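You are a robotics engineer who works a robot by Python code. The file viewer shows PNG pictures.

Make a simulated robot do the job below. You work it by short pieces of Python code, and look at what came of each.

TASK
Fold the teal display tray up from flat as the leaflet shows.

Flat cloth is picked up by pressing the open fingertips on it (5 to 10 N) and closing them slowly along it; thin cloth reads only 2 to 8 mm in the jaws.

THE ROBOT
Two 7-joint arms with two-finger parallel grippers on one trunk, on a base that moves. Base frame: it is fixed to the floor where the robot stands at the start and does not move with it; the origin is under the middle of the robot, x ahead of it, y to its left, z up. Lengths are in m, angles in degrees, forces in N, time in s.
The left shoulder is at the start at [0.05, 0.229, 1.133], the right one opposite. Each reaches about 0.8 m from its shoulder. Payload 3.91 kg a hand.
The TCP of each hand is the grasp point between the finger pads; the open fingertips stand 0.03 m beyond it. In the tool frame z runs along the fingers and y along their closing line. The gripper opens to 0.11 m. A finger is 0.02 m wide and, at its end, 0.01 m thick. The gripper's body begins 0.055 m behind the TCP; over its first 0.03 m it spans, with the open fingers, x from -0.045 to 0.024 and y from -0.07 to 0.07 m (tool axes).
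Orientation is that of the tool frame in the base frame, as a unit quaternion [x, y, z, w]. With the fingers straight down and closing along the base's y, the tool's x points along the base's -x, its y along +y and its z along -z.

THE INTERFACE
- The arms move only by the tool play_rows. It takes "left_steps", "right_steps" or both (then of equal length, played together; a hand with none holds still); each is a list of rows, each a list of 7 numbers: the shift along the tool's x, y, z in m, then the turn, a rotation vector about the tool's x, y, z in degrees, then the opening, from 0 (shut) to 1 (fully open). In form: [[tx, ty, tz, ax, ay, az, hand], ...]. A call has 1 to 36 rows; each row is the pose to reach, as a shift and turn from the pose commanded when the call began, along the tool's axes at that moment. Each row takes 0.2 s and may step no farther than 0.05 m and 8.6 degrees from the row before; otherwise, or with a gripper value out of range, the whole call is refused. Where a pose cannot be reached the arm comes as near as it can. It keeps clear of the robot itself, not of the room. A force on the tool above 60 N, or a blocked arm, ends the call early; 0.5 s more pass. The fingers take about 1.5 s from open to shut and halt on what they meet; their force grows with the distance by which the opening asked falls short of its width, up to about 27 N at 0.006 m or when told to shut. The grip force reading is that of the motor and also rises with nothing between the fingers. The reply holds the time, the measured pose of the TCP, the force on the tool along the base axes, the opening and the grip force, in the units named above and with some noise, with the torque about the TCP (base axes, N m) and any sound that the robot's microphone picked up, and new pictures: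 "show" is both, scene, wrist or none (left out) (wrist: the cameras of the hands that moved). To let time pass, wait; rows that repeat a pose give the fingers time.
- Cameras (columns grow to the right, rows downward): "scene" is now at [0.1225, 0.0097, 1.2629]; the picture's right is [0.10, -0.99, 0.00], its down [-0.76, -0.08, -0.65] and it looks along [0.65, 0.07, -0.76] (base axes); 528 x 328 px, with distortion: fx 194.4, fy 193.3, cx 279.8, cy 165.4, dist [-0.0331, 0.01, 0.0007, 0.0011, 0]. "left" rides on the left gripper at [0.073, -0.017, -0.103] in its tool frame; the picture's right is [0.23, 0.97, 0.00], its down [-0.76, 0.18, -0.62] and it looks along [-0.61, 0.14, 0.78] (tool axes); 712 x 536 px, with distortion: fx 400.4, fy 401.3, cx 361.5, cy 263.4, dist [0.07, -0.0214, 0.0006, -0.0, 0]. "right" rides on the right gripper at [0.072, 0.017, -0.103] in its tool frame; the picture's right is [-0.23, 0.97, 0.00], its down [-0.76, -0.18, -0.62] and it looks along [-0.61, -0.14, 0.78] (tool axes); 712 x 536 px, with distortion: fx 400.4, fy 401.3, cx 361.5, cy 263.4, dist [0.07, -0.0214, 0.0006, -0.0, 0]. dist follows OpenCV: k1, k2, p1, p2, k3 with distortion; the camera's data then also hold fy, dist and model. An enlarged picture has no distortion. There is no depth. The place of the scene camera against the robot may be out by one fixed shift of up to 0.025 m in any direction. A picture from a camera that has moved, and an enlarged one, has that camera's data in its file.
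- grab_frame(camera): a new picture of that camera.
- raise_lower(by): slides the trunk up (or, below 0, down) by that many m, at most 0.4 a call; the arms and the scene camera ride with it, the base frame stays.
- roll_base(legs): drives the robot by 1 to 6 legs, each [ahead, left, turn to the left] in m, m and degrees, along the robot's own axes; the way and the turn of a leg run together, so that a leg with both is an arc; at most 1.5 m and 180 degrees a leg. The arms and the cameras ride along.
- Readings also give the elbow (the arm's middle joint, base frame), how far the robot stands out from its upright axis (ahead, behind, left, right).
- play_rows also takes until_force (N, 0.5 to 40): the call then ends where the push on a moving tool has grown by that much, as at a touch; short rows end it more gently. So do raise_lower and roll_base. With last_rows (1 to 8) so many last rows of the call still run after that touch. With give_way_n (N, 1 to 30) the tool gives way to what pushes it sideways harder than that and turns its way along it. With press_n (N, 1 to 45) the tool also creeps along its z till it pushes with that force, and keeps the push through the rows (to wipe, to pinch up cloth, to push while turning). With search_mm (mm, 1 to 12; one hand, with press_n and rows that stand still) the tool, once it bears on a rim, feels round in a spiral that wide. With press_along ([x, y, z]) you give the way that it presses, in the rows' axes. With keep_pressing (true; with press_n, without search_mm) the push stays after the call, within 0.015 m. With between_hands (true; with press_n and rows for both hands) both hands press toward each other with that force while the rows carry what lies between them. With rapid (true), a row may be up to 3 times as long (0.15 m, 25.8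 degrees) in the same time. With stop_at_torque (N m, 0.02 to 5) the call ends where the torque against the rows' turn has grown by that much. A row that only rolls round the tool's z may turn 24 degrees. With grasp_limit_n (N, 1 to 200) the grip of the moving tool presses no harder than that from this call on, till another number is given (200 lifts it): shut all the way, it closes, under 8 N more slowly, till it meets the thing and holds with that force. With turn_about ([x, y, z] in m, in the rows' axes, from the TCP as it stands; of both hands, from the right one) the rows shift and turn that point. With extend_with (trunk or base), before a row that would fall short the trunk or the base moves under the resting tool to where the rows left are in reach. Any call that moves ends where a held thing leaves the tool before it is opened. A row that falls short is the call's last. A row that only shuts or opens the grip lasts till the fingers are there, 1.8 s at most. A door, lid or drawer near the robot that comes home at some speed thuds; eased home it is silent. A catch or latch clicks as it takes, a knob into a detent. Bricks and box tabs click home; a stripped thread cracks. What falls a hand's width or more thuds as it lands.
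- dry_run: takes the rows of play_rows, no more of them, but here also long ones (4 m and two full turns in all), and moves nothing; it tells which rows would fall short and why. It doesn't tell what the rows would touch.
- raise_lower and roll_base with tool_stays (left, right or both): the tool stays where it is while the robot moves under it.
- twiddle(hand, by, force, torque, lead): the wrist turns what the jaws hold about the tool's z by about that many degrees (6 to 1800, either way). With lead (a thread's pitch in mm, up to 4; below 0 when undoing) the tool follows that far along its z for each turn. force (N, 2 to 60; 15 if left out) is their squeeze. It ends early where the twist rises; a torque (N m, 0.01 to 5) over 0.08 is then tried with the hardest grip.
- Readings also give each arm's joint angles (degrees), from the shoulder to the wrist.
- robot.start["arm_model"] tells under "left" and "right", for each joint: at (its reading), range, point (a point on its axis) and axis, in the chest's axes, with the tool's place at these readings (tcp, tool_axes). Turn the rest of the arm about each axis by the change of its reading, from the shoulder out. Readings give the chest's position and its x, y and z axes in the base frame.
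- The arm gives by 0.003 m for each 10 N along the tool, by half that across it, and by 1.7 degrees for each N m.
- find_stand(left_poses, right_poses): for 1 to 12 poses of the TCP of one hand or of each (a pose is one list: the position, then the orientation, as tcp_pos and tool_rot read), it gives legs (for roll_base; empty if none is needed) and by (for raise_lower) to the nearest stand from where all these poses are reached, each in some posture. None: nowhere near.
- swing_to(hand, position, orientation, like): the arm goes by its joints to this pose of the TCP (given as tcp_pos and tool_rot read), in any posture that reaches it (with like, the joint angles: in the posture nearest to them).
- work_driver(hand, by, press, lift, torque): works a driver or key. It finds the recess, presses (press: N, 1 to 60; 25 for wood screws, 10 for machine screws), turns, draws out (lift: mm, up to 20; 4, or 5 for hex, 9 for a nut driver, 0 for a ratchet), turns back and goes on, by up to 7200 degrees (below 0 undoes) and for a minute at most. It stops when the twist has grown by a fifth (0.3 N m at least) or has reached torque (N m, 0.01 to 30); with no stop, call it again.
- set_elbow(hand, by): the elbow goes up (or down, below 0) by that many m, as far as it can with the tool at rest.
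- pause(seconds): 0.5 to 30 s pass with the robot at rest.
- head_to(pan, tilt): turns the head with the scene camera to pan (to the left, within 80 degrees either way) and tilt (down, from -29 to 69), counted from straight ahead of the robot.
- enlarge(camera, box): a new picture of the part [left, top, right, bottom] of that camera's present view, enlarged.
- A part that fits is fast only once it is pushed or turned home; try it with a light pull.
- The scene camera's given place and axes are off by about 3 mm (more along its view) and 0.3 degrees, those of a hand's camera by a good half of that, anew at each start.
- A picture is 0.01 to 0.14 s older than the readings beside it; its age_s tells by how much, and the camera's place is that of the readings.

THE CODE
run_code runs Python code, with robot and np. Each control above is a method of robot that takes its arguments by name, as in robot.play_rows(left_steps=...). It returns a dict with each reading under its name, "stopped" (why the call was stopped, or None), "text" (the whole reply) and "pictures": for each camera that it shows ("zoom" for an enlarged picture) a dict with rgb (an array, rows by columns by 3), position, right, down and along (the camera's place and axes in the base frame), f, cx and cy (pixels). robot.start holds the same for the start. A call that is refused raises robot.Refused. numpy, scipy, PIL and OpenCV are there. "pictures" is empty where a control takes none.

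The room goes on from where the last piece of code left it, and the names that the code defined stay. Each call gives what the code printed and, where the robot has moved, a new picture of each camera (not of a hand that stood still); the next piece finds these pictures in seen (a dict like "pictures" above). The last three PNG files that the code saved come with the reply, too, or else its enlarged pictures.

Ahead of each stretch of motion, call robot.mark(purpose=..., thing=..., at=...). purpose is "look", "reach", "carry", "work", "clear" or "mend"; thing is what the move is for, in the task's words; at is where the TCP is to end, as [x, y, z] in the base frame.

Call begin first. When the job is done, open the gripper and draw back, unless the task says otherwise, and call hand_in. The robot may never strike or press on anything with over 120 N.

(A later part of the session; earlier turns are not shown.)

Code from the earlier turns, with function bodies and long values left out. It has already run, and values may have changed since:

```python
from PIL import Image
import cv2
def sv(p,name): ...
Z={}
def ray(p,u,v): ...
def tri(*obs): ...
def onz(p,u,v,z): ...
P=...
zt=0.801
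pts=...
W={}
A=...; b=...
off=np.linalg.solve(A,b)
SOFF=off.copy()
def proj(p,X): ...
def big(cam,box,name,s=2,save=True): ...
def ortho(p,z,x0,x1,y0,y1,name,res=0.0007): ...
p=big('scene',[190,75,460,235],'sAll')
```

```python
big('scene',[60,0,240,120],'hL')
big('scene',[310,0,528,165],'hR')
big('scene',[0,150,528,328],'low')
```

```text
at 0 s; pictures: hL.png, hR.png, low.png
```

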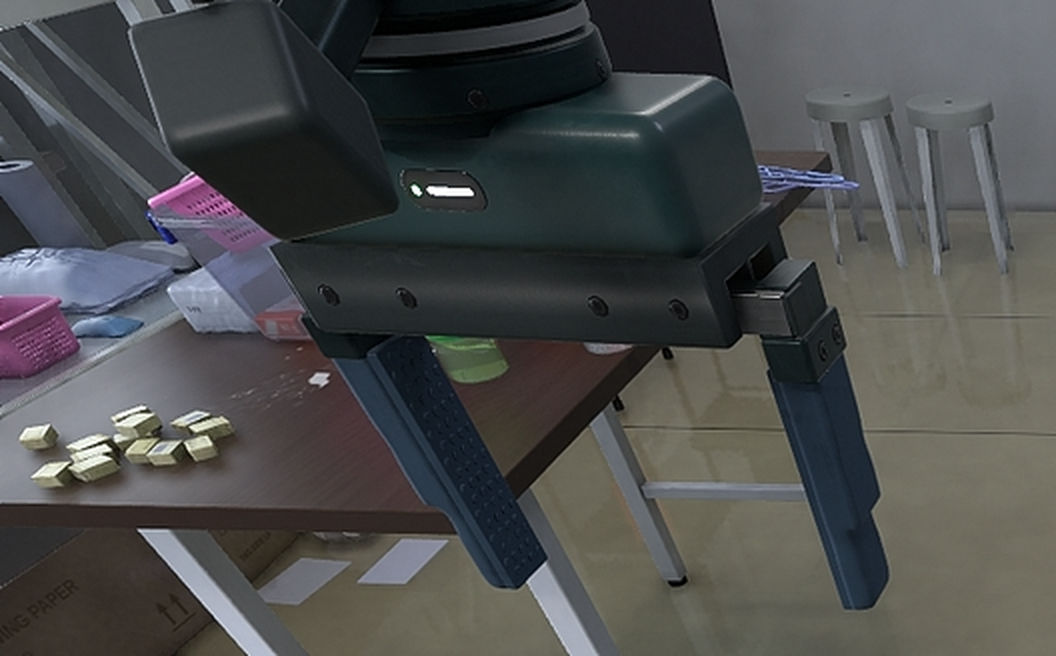

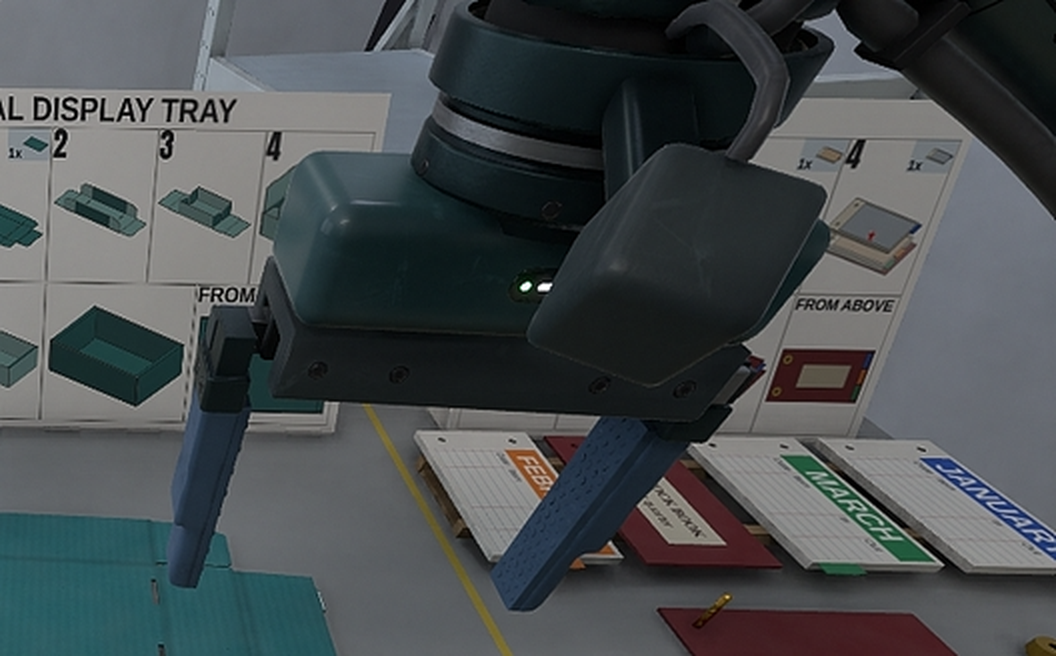

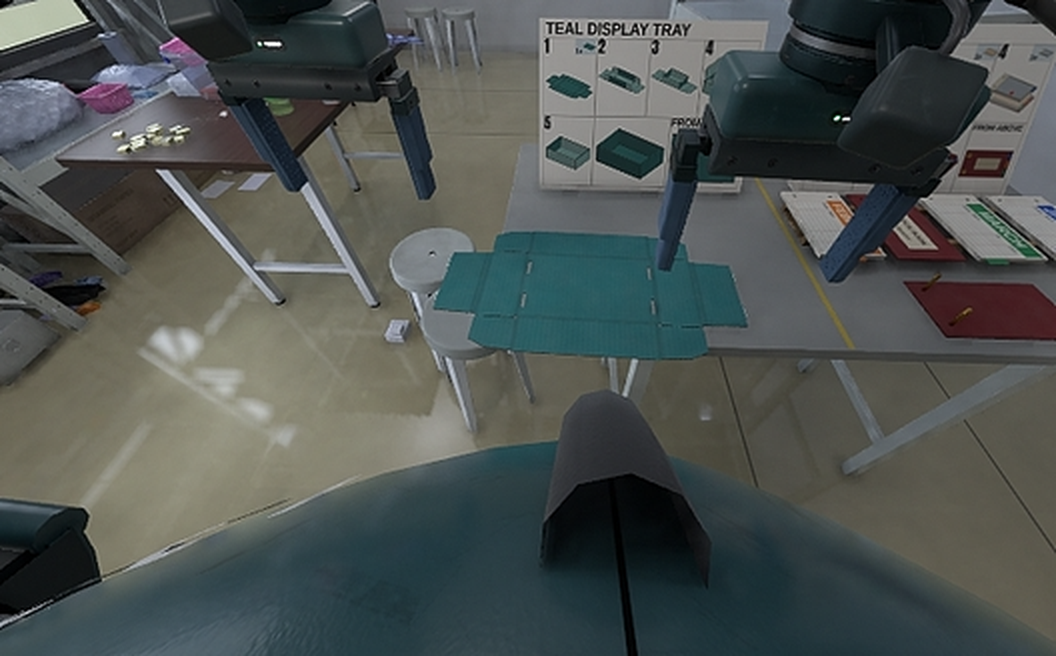

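```python
from scipy.spatial.transform import Rotation as Rot, Slerp
from scipy.optimize import least_squares
def rv(ax,deg): ax=np.array(ax,float); return Rot.from_rotvec(ax/np.linalg.norm(ax)*np.radians(deg)).as_matrix()
Rx=lambda d:rv([1,0,0],d); Ry=lambda d:rv([0,1,0],d); Rz=lambda d:rv([0,0,1],d)
DOWN=np.diag([-1.,1,-1]); V=lambda *a:np.array(a,float)
sd=lambda d:np.sin(np.radians(d)); cd=lambda d:np.cos(np.radians(d))
def bx(lo,hi): lo=V(*lo);hi=V(*hi); return ((lo+hi)/2,np.eye(3),abs(hi-lo)/2)
def hand_boxes(h,p,R,g):
    B={}
    for s in (1,-1):
        B['tip%+d'%s]=bx((-.01,s*g/2,.005),(.01,s*(g/2+.01),.03))
        B['fin%+d'%s]=bx((-.01,s*g/2,-.068),(.01,s*(g/2+.014),.007))
    B['body']=bx((-.045,-.064,-.102),(.024,.064,-.055))
    B['wrist']=bx((-.04,-.04,-.23),(.04,.04,-.102))
    s=-1 if h=='left' else 1
    al=V(-.61,-s*.14,.78); ri=V(-s*.23,.97,0); al/=np.linalg.norm(al); ri-=al*(ri@al); ri/=np.linalg.norm(ri)
    B['cam']=(V(.0725,s*.017,-.103)-al*.012,np.stack([ri,np.cross(al,ri),al],1),V(.022,.022,.014))
    return {k:(p+R@c,R@M,e) for k,(c,M,e) in B.items()}
S8=np.array([[i,j,k] for i in(-1,1) for j in(-1,1) for k in(-1,1)]); E12=[(i,j) for i in range(8) for j in range(i) if abs(S8[i]-S8[j]).sum()==2]
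def corners(b): return b[0]+(S8*b[2])@b[1].T
def draw_boxes(im,p,B,col=(255,255,0)):
    for b in B.values():
        uv=proj(p,corners(b))
        for i,j in E12: cv2.line(im,tuple(np.round(uv[i]).astype(int).tolist()),tuple(np.round(uv[j]).astype(int).tolist()),col,1,cv2.LINE_AA)
# tray model
T=dict(c=V(.546,.003,.800),yaw=-1.5,N=0,F=0,NL=0,NR=0,FL=0,FR=0,L=0,L1=0,L2=0,R=0,R1=0,R2=0)
a_,b_,be,HW,HE,SP,HI=.0735,.109,.1055,.061,.0622,.0075,.0595
def tw(X,t=None): t=t or T; return np.asarray(X,float)@Rz(t['yaw']).T+t['c']
def tray_polys(t):
    P={'floor':np.array([[-a_,-b_,0],[a_,-b_,0],[a_,b_,0],[-a_,b_,0]])}
    for w,sx in (('N',-1),('F',1)):
        o=V(sx*a_,0,0); e=V(sx*cd(t[w]),0,sd(t[w])); n=V(-sx*sd(t[w]),0,cd(t[w])); y=V(0,1,0)
        P[w]=np.array([o-be*y,o+be*y,o+be*y+HW*e,o-be*y+HW*e])
        for s,sy in (('L',1),('R',-1)):
            d=sy*y*cd(t[w+s])+n*sd(t[w+s]); q=o+sy*be*y
            P[w+s]=np.array([q+d*u+e*v for u,v in ((0,.001),(.063,.001),(.067,.005),(.067,.043),(.042,.056),(0,.059))])
    for s,sy in (('L',1),('R',-1)):
        o=V(0,sy*b_,0); ang=0; x=V(1,0,0)
        for k,l,hw in ((s,HE,.0727),(s+'1',SP,.069),(s+'2',HI,.067)):
            ang+=t[k]; e=V(0,sy*cd(ang),sd(ang)); P[k]=np.array([o-hw*x,o+hw*x,o+hw*x+l*e,o-hw*x+l*e]); o=o+l*e
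        for sx in(1,-1): P['slot'+s+str(sx)]=np.array([[sx*.038+i*.015,sy*.1015+j*.0025,0] for i,j in((-1,-1),(1,-1),(1,1),(-1,1))])
    return {k:tw(v,t) for k,v in P.items()}
def draw_tray(im,p,t,col=(255,80,80)):
    for k,v in tray_polys(t).items(): cv2.polylines(im,[np.round(proj(p,v)*16).astype(np.int32)],True,col,1,cv2.LINE_AA,4)
loc={'nearwall_L':(-a_-HW,be),'nearwall_R':(-a_-HW,-be),'farwall_L':(a_+HW,be),'farwall_R':(a_+HW,-be),'slotLN':(-.038,.1015),'slotLF':(.038,.1015),'slotRN':(-.038,-.1015),'slotRF':(.038,-.1015),
'endL_N':(-.0727,.1712),'endL_F':(.0727,.1712),'endR_N':(-.0727,-.1712),'endR_F':(.0727,-.1712),'innL_N':(-.0655,.238),'innL_F':(.0655,.238),'innR_N':(-.0655,-.238),'innR_F':(.0655,-.238)}
f=lambda q:np.concatenate([(Rz(q[2])@V(*l,0))[:2]+q[:2]-W[k][:2] for k,l in loc.items()])
s=least_squares(f,[.546,0,0]); print(s.x,abs(s.fun).max()); T['c'][:2]=s.x[:2]; T['yaw']=s.x[2]
st=robot.start; LAST=dict(st)
def meas(h): return V(*LAST[h+'_tcp_pos']),Rot.from_quat(LAST[h+'_tool_rot']).as_matrix(),LAST[h+'_opening']
for n,h in (('hL','left'),('hR','right')):
    im=Z[n]['big'].copy(); draw_boxes(im,Z[n],hand_boxes(h,*meas(h))); Image.fromarray(im).save(n+'o.png')
im=Z['sAll']['big'].copy(); draw_tray(im,Z['sAll'],T); Image.fromarray(im).save('o.png')
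print(tri(('lw',1321,751),('sL',177,185)))
```

```text
[0.5455 0.0029 1.3282] 0.001240099516667037
(array([0.5233, 0.2459, 0.8617]), [0.0065, 0.0065])
at 0 s; pictures: hLo.png, hRo.png, o.png
```

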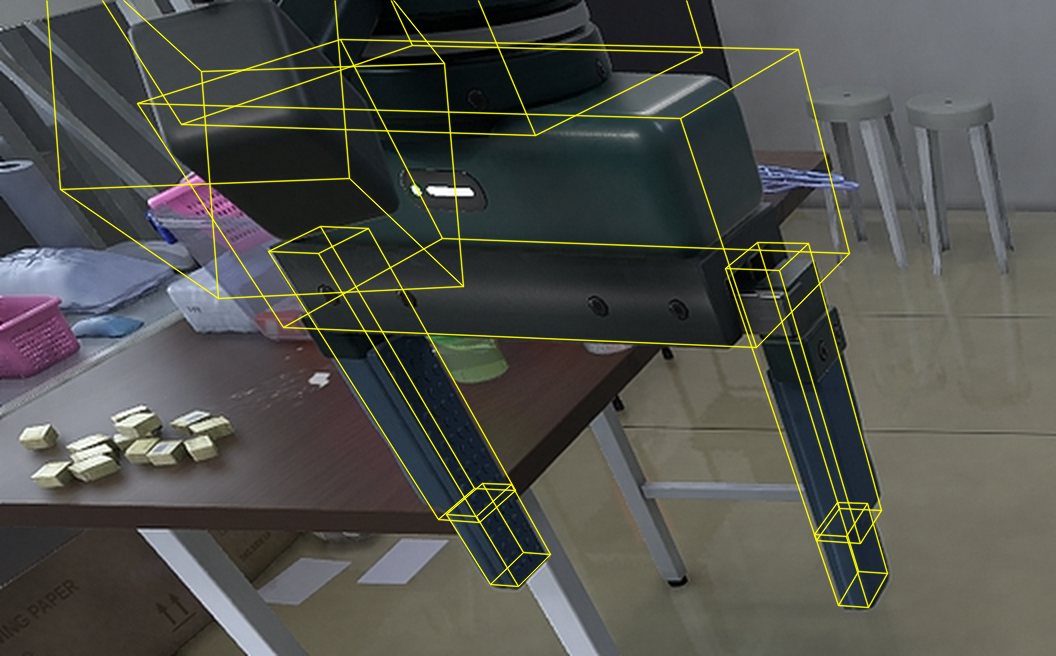

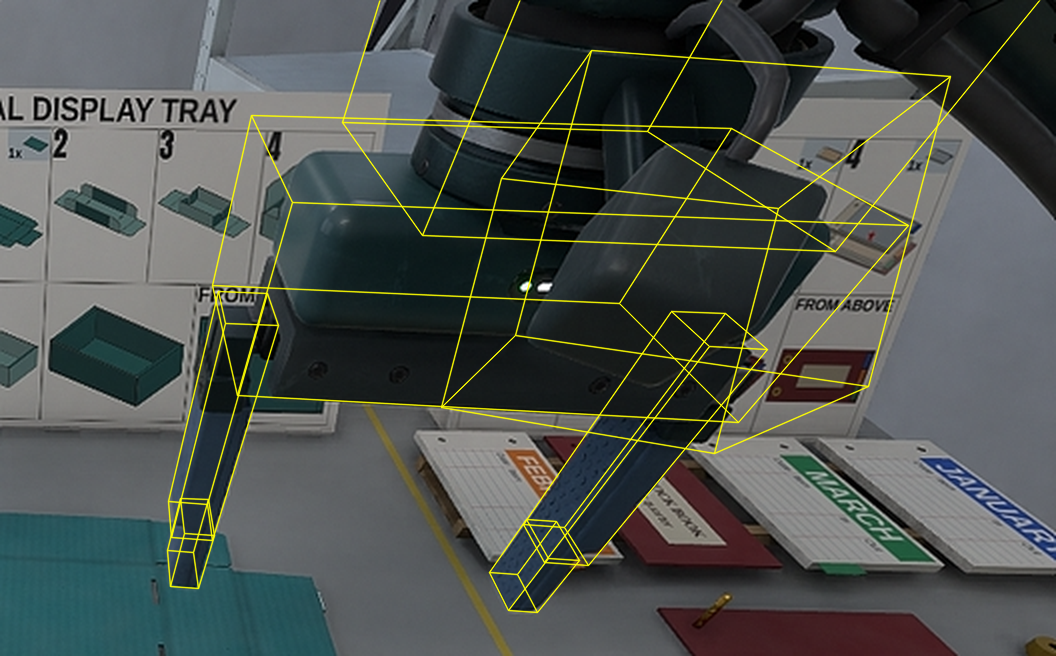

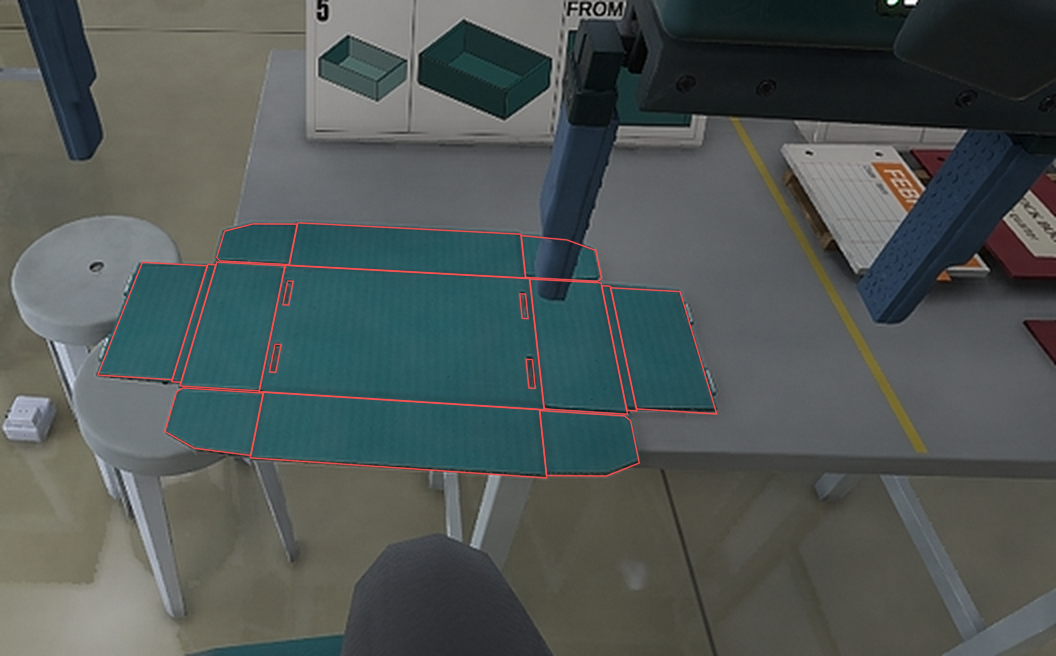

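```python
from scipy.interpolate import PchipInterpolator
from scipy.ndimage import gaussian_filter1d
_hb=hand_boxes
def hand_boxes(h,p,R,g):
    B=_hb(h,p,R,g); c,M,e=B['cam']; B['cam']=(c,M,V(.017,.017,.014)); return B
CMD={h:meas(h) for h in('left','right')}
def rows_of(h,poses,base=None):
    p0,R0,_=base or CMD[h]
    return [[*map(float,R0.T@(p-p0)),*map(float,np.degrees(Rot.from_matrix(R0.T@R).as_rotvec())),float(np.clip(g/.11,0,1))] for p,R,g in poses]
def path(wps,v=.03,w=7.,n=None,smooth=.06,ease=True):
    P=np.array([q[0] for q in wps]); Rs=Rot.from_matrix([q[1] for q in wps]); G=np.array([q[2] for q in wps])
    vs=np.array([q[3] if len(q)>3 else v for q in wps[1:]])
    dt=np.maximum.reduce([np.linalg.norm(np.diff(P,axis=0),axis=1)/vs,np.degrees((Rs[:-1].inv()*Rs[1:]).magnitude())/w,abs(np.diff(G))/.014,np.full(len(P)-1,1e-4)])
    t=np.r_[0,np.cumsum(dt)]; N=n or int(np.ceil(t[-1]+(1.5 if ease else 0)))
    wt=np.ones(N)
    if ease and N>3: wt[0]=.45; wt[1]=.85; wt[-1]=.4; wt[-2]=.8
    ts=np.clip(np.cumsum(wt)/wt.sum()*t[-1],0,t[-1]); Pi=PchipInterpolator(t,P)(ts); Ri=Slerp(t,Rs)(ts).as_matrix()
    return [(Pi[i],Ri[i],float(np.interp(ts[i],t,G))) for i in range(N)]
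def both(wl,wr,**k):
    n=max(len(path(wl,**k)),len(path(wr,**k))); return path(wl,n=n,**k),path(wr,n=n,**k)
def est(h):
    p,R,g=meas(h); F=R.T@V(*LAST[h+'_contact_force']); return p-R@(F*V(.00015,.00015,.0003))
def show(r,hs=('left','right')):
    print('t',r['time_s'],'stopped:',r['stopped'],[ (k,r[k]) for k in r if k not in robot.start])
    for h in hs: print(' ',h,r[h+'_tcp_pos'],'err',np.round((V(*r[h+'_tcp_pos'])-CMD[h][0])*1000,1),'F',r[h+'_contact_force'],'T',r[h+'_wrist_torque'],'open',r[h+'_opening'],r[h+'_grasp_force'],r[h+'_joint angles'])
def go(left=None,right=None,**kw):
    global LAST
    D={h:q for h,q in(('left',left),('right',right)) if q}
    r=robot.play_rows(**{h+'_steps':rows_of(h,q) for h,q in D.items()},**kw); LAST.update(r)
    for h,q in D.items():
        if r['stopped']: CMD[h]=(est(h),meas(h)[1],q[-1][2])
        elif 'press_n' in kw: CMD[h]=(est(h),q[-1][1],q[-1][2])
        else: CMD[h]=q[-1][:3]
    show(r); return r
def dry(left=None,right=None):
    D={h:q for h,q in(('left',left),('right',right)) if q}
    print(robot.dry_run(**{h+'_steps':rows_of(h,[x[:3] for x in q]) for h,q in D.items()})['text'])
def tip(pt,R,g=0.,v=None,loc=(0,0,.03)):
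    q=(np.asarray(pt,float)-R@V(*loc),R,g); return q+(v,) if v else q
_u=np.linspace(-1,1,9); SP_=np.array([[i,j,k] for i in _u for j in _u for k in _u if max(abs(i),abs(j),abs(k))==1])
def sdf(b,X):
    q=abs((X-b[0])@b[1])-b[2]; return np.linalg.norm(np.maximum(q,0),axis=1)+np.minimum(q.max(1),0)
def hh(ql,qr):
    A=hand_boxes('left',*ql[:3]);B=hand_boxes('right',*qr[:3])
    return min((round(float(sdf(b,a[0]+(SP_*a[2])@a[1].T).min()),4),i,j) for i,a in A.items() for j,b in B.items())
def ppts(v):
    c=v.mean(0); E=np.concatenate([np.linspace(v[i],v[(i+1)%len(v)],40) for i in range(len(v))]); return np.concatenate([c+(E-c)*s for s in np.linspace(.1,1,10)])
def ht(h,q,t,lim=.012,skip=()):
    B=hand_boxes(h,*q[:3]); out=[]
    for k,v in tray_polys(t).items():
        if k.startswith('slot') or k in skip: continue
        X=ppts(v); d,n=min((float(sdf(b,X).min()),n) for n,b in B.items())
        if d<lim: out.append((k,n,round(d*1000,1)))
    return out
def wall_pose(th,t,yl=-.078,tau=50,yaw=20,s=.012,v=None):
    # upper face / leading edge of the shut right fingers bears on the outside of the near wall at angle th
    R=Rz(t['yaw']+yaw)@Ry(-tau)@DOWN; e=V(-cd(th),0,sd(th)); n=V(sd(th),0,cd(th)); o=V(-a_,yl,0)-.003*n
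    if th<90-tau+2: return tip(tw(o+HW*e,t),R,0,v,loc=(-.01,0,.03-s))
    return tip(tw(o+(HW-s*.965)*e+V(0,s*sd(tau)*sd(yaw),0),t),R,0,v,loc=(-.01,0,.03))
RL0=Rz(T['yaw']-15)@DOWN; GH=.07
hold=tip(tw([0,0,0]),RL0,GH)
for th in(-6,0,20,40,45,90,120,130):
    q=wall_pose(th,T); print(th,q[0],hh(hold,q),ht('right',q,{**T,'N':max(th,0)}),ht('left',hold,{**T,'N':max(th,0)}))
ths=(-6,40,90,125)
dry([hold]*4,[wall_pose(t,T) for t in ths])
T2={**T,'c':V(.505,-.005,.8),'yaw':-5}
h1=tip((T['c']+T2['c'])/2,Rz(87)@RL0,GH); h2=tip(T2['c'],Rz(173.7)@RL0,GH)
wait=wall_pose(0,T2); wait=(wait[0]+V(0,0,.1),)+wait[1:]
dry([hold,h1,h2]+[h2]*4,[wait]*3+[wall_pose(t,T2) for t in ths]); print(hh(h2,wall_pose(125,T2)))
```

```text
-6 [ 0.3946 -0.0856  0.7945] (0.1106, 'tip-1', 'tip+1') [('N', 'fin-1', 3.4)] [('floor', 'tip+1', 0.0)]
0 [ 0.394  -0.0856  0.8009] (0.1101, 'cam', 'body') [('N', 'tip-1', 0.6)] [('floor', 'tip+1', 0.0)]
20 [ 0.3966 -0.0855  0.822 ] (0.0958, 'cam', 'body') [('N', 'tip-1', 1.0)] [('floor', 'tip+1', 0.0)]
40 [ 0.4063 -0.0853  0.8408] (0.0788, 'cam', 'body') [('N', 'tip-1', 1.1)] [('floor', 'tip+1', 0.0)]
45 [ 0.4093 -0.0852  0.8444] (0.0749, 'cam', 'body') [('N', 'tip-1', 0.6)] [('floor', 'tip+1', 0.0)]
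90 [ 0.4433 -0.0844  0.861 ] (0.0392, 'cam', 'body') [('N', 'tip-1', 0.1)] [('floor', 'tip+1', 0.0)]
120 [ 0.4684 -0.0839  0.8559] (0.0234, 'cam', 'body') [('N', 'tip-1', 0.2)] [('floor', 'tip+1', 0.0)]
130 [ 0.4758 -0.0837  0.8514] (0.0211, 'cam', 'body') [('N', 'tip-1', 0.4)] [('floor', 'tip+1', 0.0)]
right hand would fall short: row 1, 2, 3, 4 (row 1: joint 5 at its end (1 is at the shoulder); short by 0.047 m and 9.0 degrees; another posture of the arm reaches the last pose; with extend_with the robot looks for a place from which the rows are in reach)
right hand would fall short: row 1, 2, 3, 4, 5, 6, 7 (row 1: joint 4 at its end (1 is at the shoulder); short by 0.066 m and 18.0 degrees; another posture of the arm reaches the last pose; with extend_with the robot looks for a place from which the rows are in reach)
(0.0335, 'body', 'fin+1')
at 0 s; pictures: scene
```

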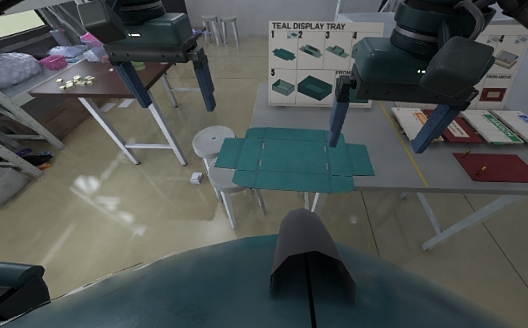

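```python
AM=robot.start['arm_model']
def fk(h,q):
    m=AM[h]; R=np.eye(3); t=np.zeros(3); pts=[]
    for i in range(7):
        p=V(*m['point'][i]); pts.append(R@p+t); ax=V(*m['axis'][i]); ax/=np.linalg.norm(ax); a=np.radians(q[i]-m['at'][i])
        K=np.array([[0,-ax[2],ax[1]],[ax[2],0,-ax[0]],[-ax[1],ax[0],0]]); Ri=np.eye(3)+np.sin(a)*K+(1-np.cos(a))*K@K
        t=t+R@(p-Ri@p); R=R@Ri
    return R@V(*m['tcp'])+t,R@np.array(m['tool_axes']).T,np.array(pts)
def ik(h,pose,q0,chest,wreg=2e-5):
    lo,hi=np.array(AM[h]['range']).T; q0=np.clip(q0,lo+.5,hi-.5)
    def f(q):
        p,R,_=fk(h,q); return np.r_[p+chest-pose[0],.2*Rot.from_matrix(R.T@pose[1]).as_rotvec(),wreg*(q-q0)]
    s=least_squares(f,q0,bounds=(lo,hi),max_nfev=60); return s.x,np.linalg.norm(s.fun[:6]),fk(h,s.x)[2]+chest
def track(h,poses,q0=None,chest=None,pr=None):
    q=V(*LAST[h+'_joint angles']) if q0 is None else q0; chest=V(*LAST['chest position']) if chest is None else chest; worst=0
    for i,p in enumerate(poses):
        q,e,pts=ik(h,p,q,chest); worst=max(worst,e)
        if pr and i%pr==0: print('   ',i,q.round(0),round(e,4),'elbow',pts[3].round(2))
    return q,worst,pts
for dz in(0,-.08,-.15):
  for tau,yaw in((50,20),(40,20),(50,50),(40,0)):
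    q,e,pts=track('right',path([CMD['right'],wall_pose(-6,T2,tau=tau,yaw=yaw)],n=6),chest=V(0,0,1.1326+dz))
    print(dz,tau,yaw,q.round(0),round(e,4),'elbow',pts[3].round(2),'wrist',pts[5].round(2))
for tau,yaw in((40,20),(30,20),(50,50),(40,40),(40,0)):
    print(tau,yaw); dry(right=path([CMD['right'],wall_pose(-6,T,tau=tau,yaw=yaw)],n=10)+[wall_pose(-6,T2,tau=tau,yaw=yaw)])
```

```text
0 50 20 [  96.    3. -147.  130. -164.   83.  -36.] 0.0184 elbow [ 0.36 -0.23  1.15] wrist [ 0.21 -0.09  0.93]
0 40 20 [  94.   15. -142.  132. -164.   73.  -49.] 0.0002 elbow [ 0.35 -0.3   1.14] wrist [ 0.23 -0.11  0.94]
0 50 50 [  11.   49.  -54.  130. -164.   45. -154.] 0.0001 elbow [ 0.1  -0.45  0.92] wrist [ 0.25 -0.19  0.92]
0 40 0 [  64.   25. -111.  127. -164.   98.  -65.] 0.0 elbow [ 0.31 -0.34  1.  ] wrist [ 0.22 -0.06  0.94]
-0.08 50 20 [ 107.   10. -143.  142. -164.   82.  -39.] 0.0068 elbow [ 0.35 -0.27  1.13] wrist [ 0.2  -0.11  0.92]
-0.08 40 20 [  70.   37. -100.  141. -158.   89.  -89.] 0.0 elbow [ 0.29 -0.4   0.96] wrist [ 0.23 -0.11  0.94]
-0.08 50 50 [  54.   58.  -89.  141. -163.   50. -126.] 0.0068 elbow [ 0.2  -0.48  0.95] wrist [ 0.25 -0.19  0.92]
-0.08 40 0 [  77.   24. -106.  136. -149.  104.  -63.] 0.0 elbow [ 0.33 -0.34  0.98] wrist [ 0.22 -0.06  0.94]
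-0.15 50 20 [  95.   29. -112.  144. -150.   90.  -72.] 0.0206 elbow [ 0.33 -0.36  1.  ] wrist [ 0.22 -0.1   0.92]
-0.15 40 20 [  89.   35. -100.  144. -138.   89.  -83.] 0.0062 elbow [ 0.32 -0.39  0.98] wrist [ 0.23 -0.1   0.94]
-0.15 50 50 [  90.   58. -109.  144. -148.   46. -117.] 0.0161 elbow [ 0.23 -0.48  0.98] wrist [ 0.26 -0.19  0.92]
-0.15 40 0 [  93.   22. -103.  140. -130.  102.  -58.] 0.0 elbow [ 0.34 -0.33  1.  ] wrist [ 0.22 -0.06  0.94]
40 20
right hand would fall short: row 11 (row 11: joint 5 at its end (1 is at the shoulder); short by 0.045 m and 5.0 degrees; another posture of the arm reaches the last pose; with extend_with the robot looks for a place from which the rows are in reach)
30 20
every row is in reach
50 50
every row is in reach
40 40
right hand would fall short: row 11 (row 11: joint 5 at its end (1 is at the shoulder); short by 0.006 m and 1.0 degrees; another posture of the arm reaches the last pose; with extend_with the robot looks for a place from which the rows are in reach)
40 0
every row is in reach
at 0 s; pictures: scene
```

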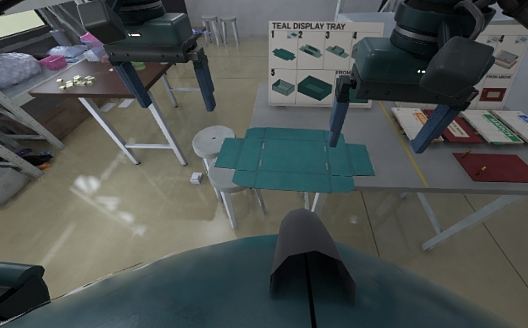

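```python
def wall_pose(th,t,yl=-.072,tau=40,lam=10,s=.013,v=None):
    R=Rz(t['yaw'])@Ry(-tau)@Rx(lam)@DOWN; e=V(-cd(th),0,sd(th)); n=V(sd(th),0,cd(th)); o=V(-a_,yl,0)-.003*n
    if th<90-tau+2: return tip(tw(o+HW*e,t),R,0,v,loc=(-.01,0,.03-s/cd(lam)))
    return tip(tw(o+(HW-s)*e+V(0,s*sd(lam)/cd(lam),0),t),R,0,v,loc=(-.01,0,.03))
def dryt(left=None,right=None):
    D={h:q for h,q in(('left',left),('right',right)) if q}
    return robot.dry_run(**{h+'_steps':rows_of(h,[x[:3] for x in q]) for h,q in D.items()})['text']
def sh(q,*d): return (q[0]+V(*d),)+tuple(q[1:])
import time; t0=time.time()
for tau in(35,42):
  for lam in(-10,0,15,30,45):
    k=dict(tau=tau,lam=lam)
    seq=path([CMD['right'],wall_pose(-6,T,**k)],n=10)+[wall_pose(t,T,**k) for t in(50,120,70)]+[sh(wall_pose(0,T2,**k),0,0,.1),sh(wall_pose(-6,T2,**k),-.015,0,0.005)]+[wall_pose(t,T2,**k) for t in(-6,50,120)]
    print(tau,lam,dryt(right=seq)[:170])
print(time.time()-t0)
```

```text
35 -10 every row is in reach
35 0 every row is in reach
35 15 every row is in reach
35 30 right hand would fall short: row 15 (row 15: joint 5 at its end (1 is at the shoulder); short by 0.027 m and 0.0 degrees; another posture of the arm reaches the last pose
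35 45 every row is in reach
42 -10 every row is in reach
42 0 every row is in reach
42 15 right hand would fall short: row 9, 10, 11, 15, 16 (row 9: joint 5 at its end (1 is at the shoulder); short by 0.008 m and 1.0 degrees; another posture of the arm reaches
42 30 right hand would fall short: row 14, 15, 16, 17 (row 14: joint 4, 5 at its end (1 is at the shoulder); short by 0.004 m and 0.0 degrees; another posture of the arm reache
42 45 every row is in reach
0.9548864364624023
at 0 s; pictures: scene
```

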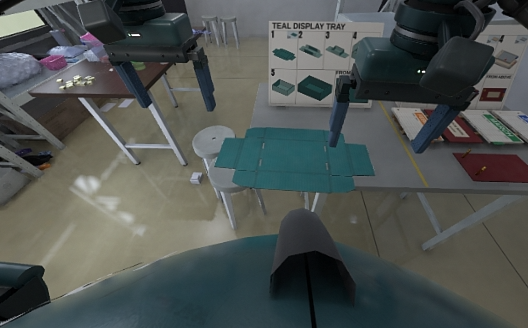

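```python
def wp(th,t,v=None): return wall_pose(th,t,tau=40,lam=float(np.interp(th,[52,115],[0,30])),v=v)
for th in(-6,0,30,50,55,70,90,105,120,130):
    q=wp(th,T); print(th,q[0],hh(hold,q),hh(h2,wp(th,T2)),ht('right',q,{**T,'N':max(th,0)}))
pre=sh(wp(-7,T),-.006,0,0)
Lp,Rp=both([CMD['left'],sh(hold,-.012,.02,.07),sh(hold,0,0,.008)+(.02,)],[CMD['right'],sh(pre,-.035,-.004,.055),pre+(.02,)])
print(len(Lp),min(hh(a,b) for a,b in zip(Lp,Rp)),[ht('right',q,T) for q in Rp[-5:]])
seqR=Rp+[wp(t,T) for t in(50,70,90,105,125,90,60)]; seqL=Lp+[hold]*7
wait=sh(wp(0,T2),0,0,.1)
seqR+=[wait]*3+[sh(wp(-6,T2),-.02,0,0.01)]+[wp(t,T2) for t in(-6,50,70,90,105,125)]; seqL+=[hold,h1,h2]+[h2]*7
print(len(seqR),dryt(seqL,seqR))
```

```text
-6 [ 0.3947 -0.0726  0.7972] (0.0846, 'cam', 'body') (0.0948, 'body', 'body') [('N', 'tip-1', 5.5)]
0 [ 0.3941 -0.0727  0.8036] (0.0812, 'cam', 'body') (0.0945, 'body', 'body') [('N', 'tip-1', 1.9)]
30 [ 0.4008 -0.0725  0.8345] (0.0567, 'cam', 'body') (0.0873, 'body', 'body') [('N', 'tip-1', 2.8)]
50 [ 0.4136 -0.0722  0.8514] (0.0362, 'cam', 'body') (0.069, 'body', 'tip+1') [('N', 'tip+1', 3.0)]
55 [ 0.4168 -0.0726  0.8541] (0.0322, 'cam', 'body') (0.0648, 'body', 'tip+1') [('N', 'tip-1', 3.0)]
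70 [ 0.4278 -0.0744  0.8604] (0.0228, 'cam', 'body') (0.0526, 'body', 'tip+1') [('N', 'tip-1', 2.8)]
90 [ 0.4448 -0.0766  0.8634] (0.0225, 'cam', 'body') (0.0384, 'body', 'tip+1') [('N', 'tip-1', 1.7)]
105 [ 0.4582 -0.0778  0.8615] (0.0309, 'cam', 'body') (0.0302, 'body', 'fin+1') [('N', 'tip-1', 0.2)]
120 [ 0.4709 -0.0784  0.8565] (0.035, 'fin-1', 'tip+1') (0.0269, 'body', 'fin+1') [('N', 'tip-1', -0.2)]
130 [ 0.478  -0.0782  0.8522] (0.0281, 'fin-1', 'tip+1') (0.0257, 'body', 'body') [('N', 'tip-1', -0.3)]
15 (0.0949, 'cam', 'body') [[], [], [('N', 'tip-1', 11.7)], [('N', 'tip-1', 11.1)], [('N', 'tip-1', 10.7)]]
32 every row is in reach
at 0 s; pictures: scene
```

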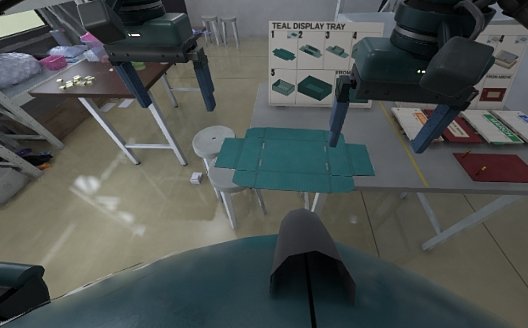

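```python
def mark(purpose,thing,q): robot.mark(purpose=purpose,thing=thing,at=[round(float(v),4) for v in q[0]])
mark('reach','teal display tray: its floor and near long wall',pre)
r=go(Lp,Rp)
if not r['stopped']:
    mark('work','teal display tray: hold its floor down',hold)
    r=go(left=[CMD['left']]*5,press_n=12,keep_pressing=True); print(r['text'])
big('scene',[335,20,395,112],'leaf4'); big('scene',[205,95,385,225],'s')
```

```text
t 3.4 stopped: None [("left joints allow a turn about the tool's z of", [30.0, -310.0]), ("right joints allow a turn about the tool's z of", [250.0, -140.0])]
  left [0.5448, 0.002, 0.8376] err [-0.7 -0.9 -0.4] F [0.2, 0.0, 0.5] T [-0.02, 0.01, -0.01] open 0.0695 0.1 [80.9, 3.7, -95.0, 57.0, -94.6, 80.6, -139.3]
  right [0.3893, -0.0725, 0.7968] err [0.4 0.1 0.6] F [-0.3, -0.7, 0.2] T [-0.02, -0.02, 0.0] open 0.0001 21.2 [73.6, 26.7, -115.0, 122.9, -160.1, 85.0, -68.9]
t 4.8 stopped: None [('left_mean force', [-1.61, 1.62, 8.98]), ('left_still pressing with', 12), ('right_mean force', [-0.25, 0.09, -0.21]), ("left joints allow a turn about the tool's z of", [30.0, -310.0])]
  left [0.5441, 0.002, 0.8328] err [-0.4  0.4  3.9] F [-2.7, 2.4, 12.9] T [-0.01, 0.04, -0.06] open 0.0693 0.0 [80.3, 3.4, -95.2, 56.3, -94.9, 80.0, -139.7]
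  right [0.3878, -0.072, 0.7968] err [-1.1  0.6  0.6] F [0.4, -0.9, -0.8] T [-0.02, 0.0, 0.02] open 0.0001 21.1 [73.6, 26.8, -115.0, 122.9, -160.2, 85.0, -68.9]
time_s: 4.8
left_tcp_pos: [0.5441, 0.002, 0.8328]
left_tool_rot: [0.117, 0.993, -0.001, -0.001]
left_contact_force: [-2.7, 2.4, 12.9]
left_mean force: [-1.61, 1.62, 8.98]
left_still pressing with: 12
left_wrist_torque: [-0.01, 0.04, -0.06]
left_opening: 0.0693
left_grasp_force: 0.0
left_joint angles: [80.3, 3.4, -95.2, 56.3, -94.9, 80.0, -139.7]
left_elbow: [0.3543, 0.2271, 1.0801]
right_tcp_pos: [0.3878, -0.072, 0.7968]
right_tool_rot: [-0.01, 0.939, 0.002, 0.343]
right_contact_force: [0.4, -0.9, -0.8]
right_mean force: [-0.25, 0.09, -0.21]
right_wrist_torque: [-0.02, 0.0, 0.02]
right_opening: 0.0001
right_grasp_force: 21.1
right_joint angles: [73.6, 26.8, -115.0, 122.9, -160.2, 85.0, -68.9]
right_elbow: [0.3188, -0.3506, 1.0428]
left joints allow a turn about the tool's z of: [30.0, -310.0]
trunk travel left (down, up): [-0.353, 0.15]
robot x, y, heading: [0.0009, 0.0005, -0.3]
stands out: [0.593, 0.295, 0.295, 0.418]
chest position: [-0.0014, 0.0007, 1.1299]
chest axes: [[1.0, 0.0, 0.0013], [0.0, 1.0, -0.0002], [-0.0013, 0.0002, 1.0]]
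head pan, tilt: [5.9, 49.4]
at 5 s; pictures: scene, right, left, leaf4.png, s.png
```

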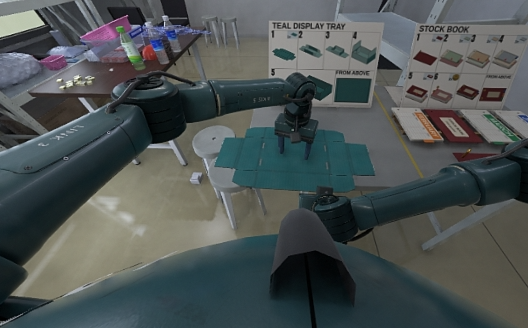

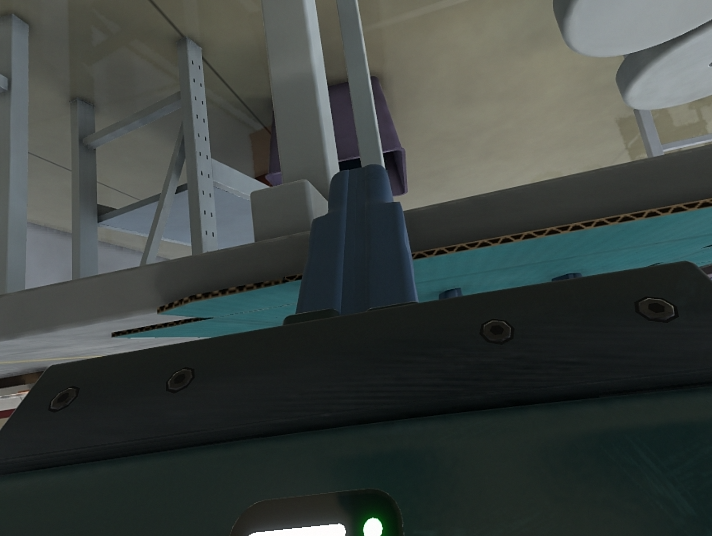

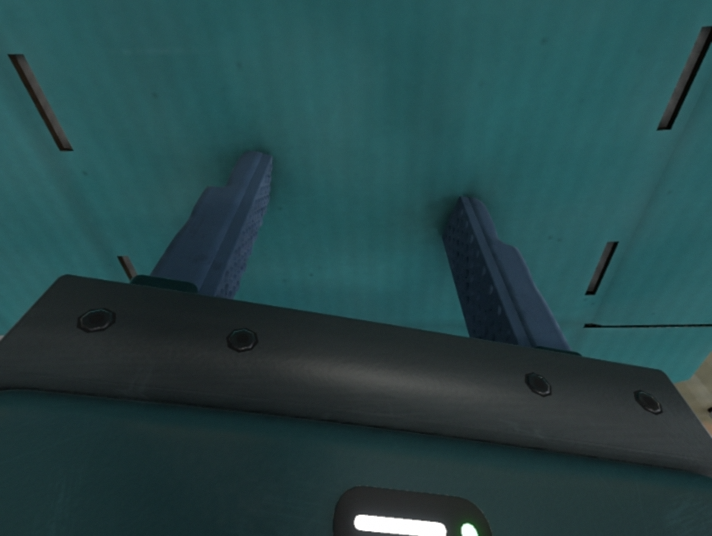

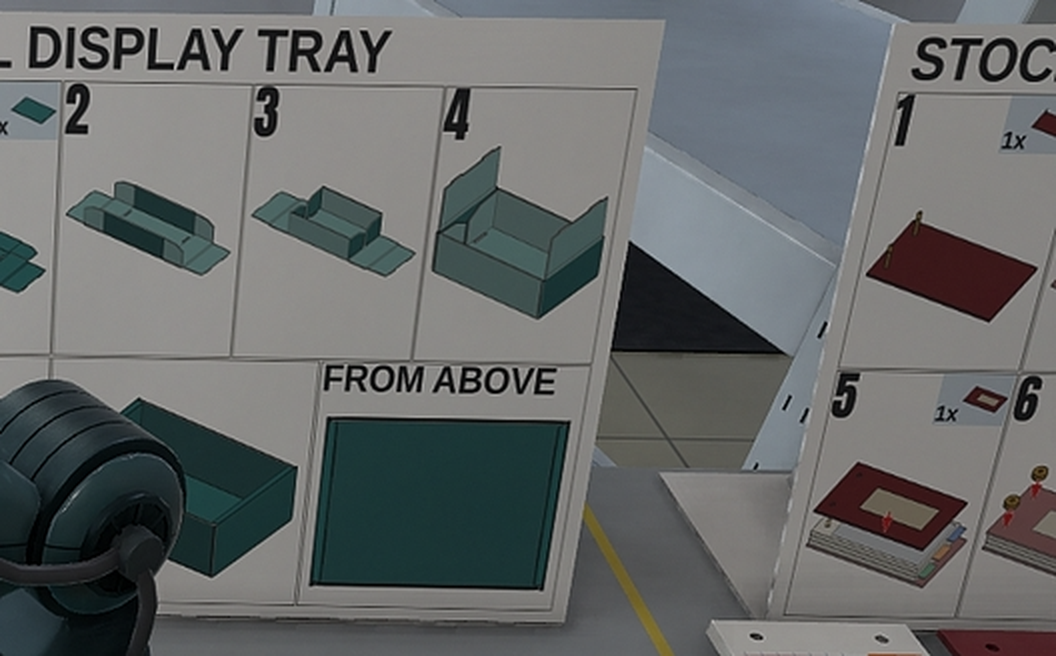

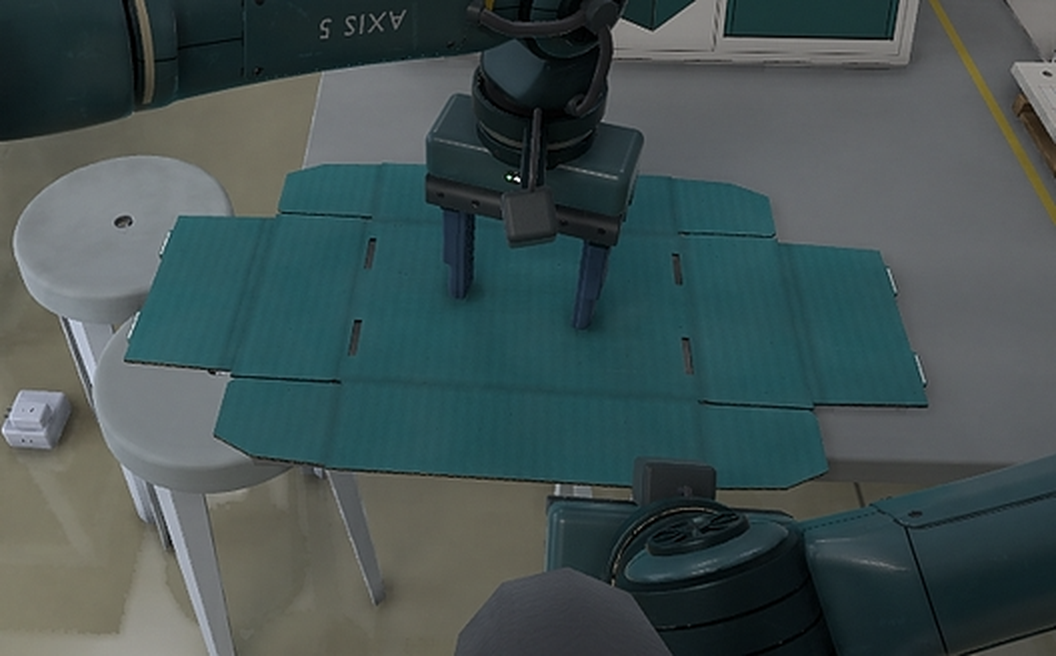

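```python
T['c'][2]=.803; T2['c'][2]=.803
arc=path([CMD['right']]+[wp(t,T) for t in(5,20,35,50,62,75,90,105,120)],v=.01,w=5)
mark('work','teal display tray: fold the first long wall up',arc[-1])
r=go(right=arc+[arc[-1]]*2)
def view(t=None,box=[225,110,365,210],name='s',hands=False):
    p=big('scene',box,name,save=False); im=np.clip(p['big']*1.5,0,255).astype(np.uint8)
    Image.fromarray(im).save(name+'.png')
    if t:
        draw_tray(im,p,t)
        if hands:
            for h in CMD: draw_boxes(im,p,hand_boxes(h,*meas(h)))
        Image.fromarray(im).save(name+'o.png')
view({**T,'N':120})
```

```text
t 8.3 stopped: None [('left_mean force', [3.47, -1.19, 11.7]), ('left_still pressing with', 12), ('right_mean force', [-3.3, -2.52, 3.06]), ("right joints allow a turn about the tool's z of", [350.0, -100.0])]
  left [0.5473, 0.0004, 0.8335] err [ 2.8 -1.2  4.6] F [3.4, -0.5, 11.8] T [0.03, 0.0, 0.16] open 0.0693 0.0 [80.3, 3.5, -95.3, 56.5, -95.2, 79.4, -139.6]
  right [0.4695, -0.0786, 0.8623] err [-1.4 -0.2  2.8] F [-3.1, -2.8, 3.7] T [0.01, -0.04, 0.0] open 0.0001 21.4 [80.8, 47.0, -108.1, 117.2, -150.4, 34.8, -90.4]
at 8 s; pictures: scene, right, s.png, so.png
```

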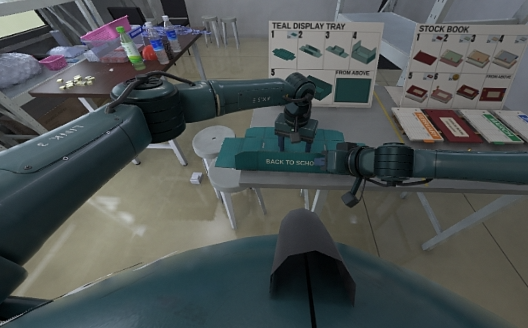

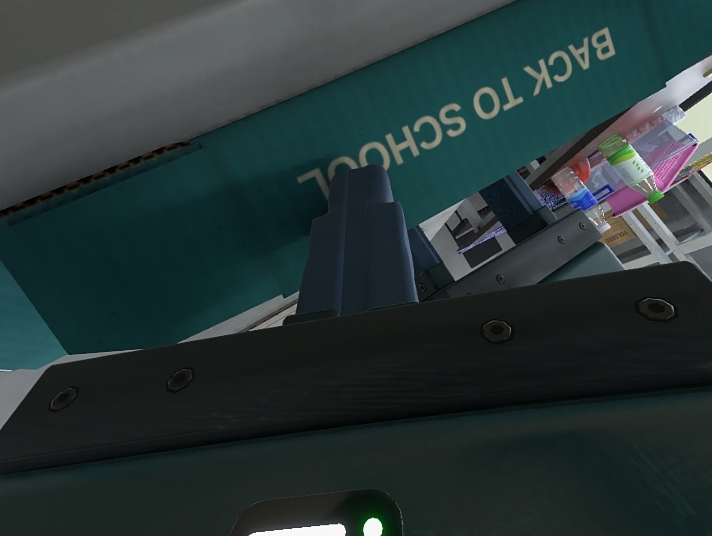

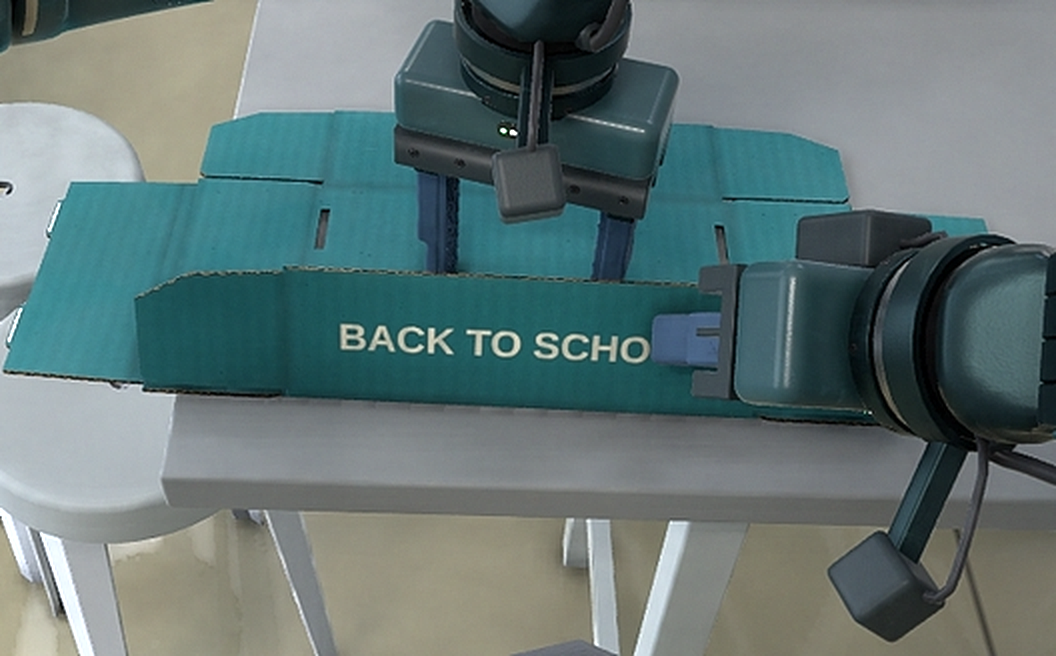

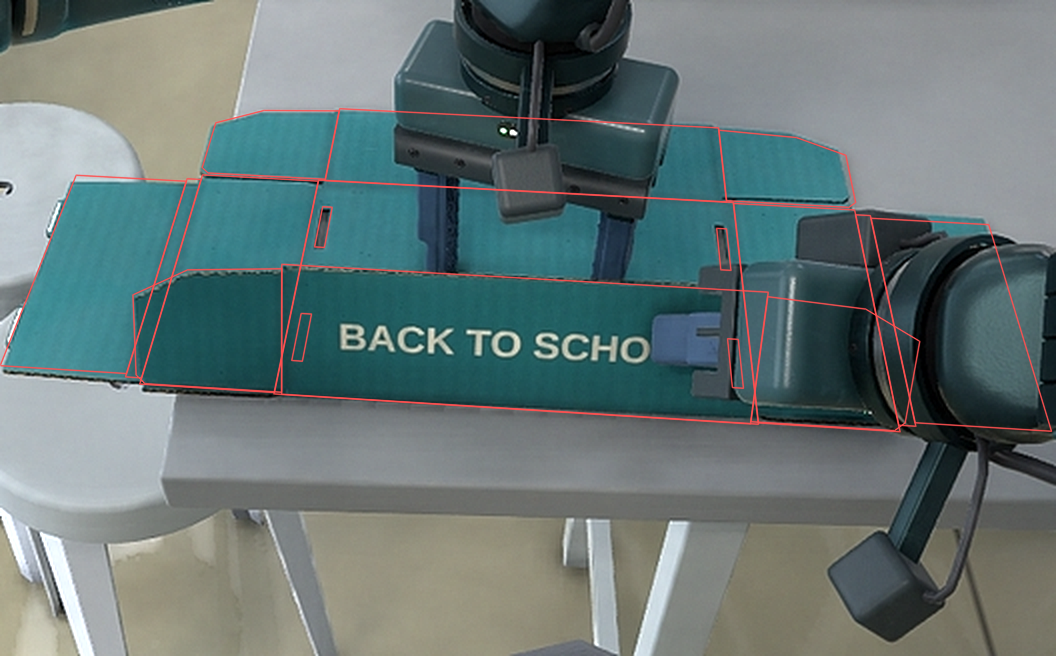

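```python
back=path([CMD['right'],sh(wp(105,T),-.002,0,.002),sh(wp(90,T),-.003,0,.002),sh(wp(70,T),-.004,0,.003)],v=.014,w=6)
mark('clear','teal display tray: first long wall',back[-1])
r=go(right=back)
view({**T,'N':90})
```

```text
t 10.4 stopped: None [('left_still pressing with', 12), ("right joints allow a turn about the tool's z of", [280.0, -130.0])]
  left [0.5473, 0.0004, 0.8335] err [ 2.8 -1.2  4.6] F [1.6, -0.5, 12.0] T [0.06, -0.05, 0.18] open 0.0694 0.1 [80.3, 3.5, -95.2, 56.5, -95.2, 79.5, -139.6]
  right [0.4241, -0.0741, 0.8647] err [ 0.3  0.3 -1.7] F [-0.3, 0.2, -0.3] T [0.02, 0.01, 0.0] open 0.0001 21.4 [81.1, 36.1, -107.3, 126.9, -151.7, 73.4, -78.8]
at 10 s; pictures: scene, right, s.png, so.png
```

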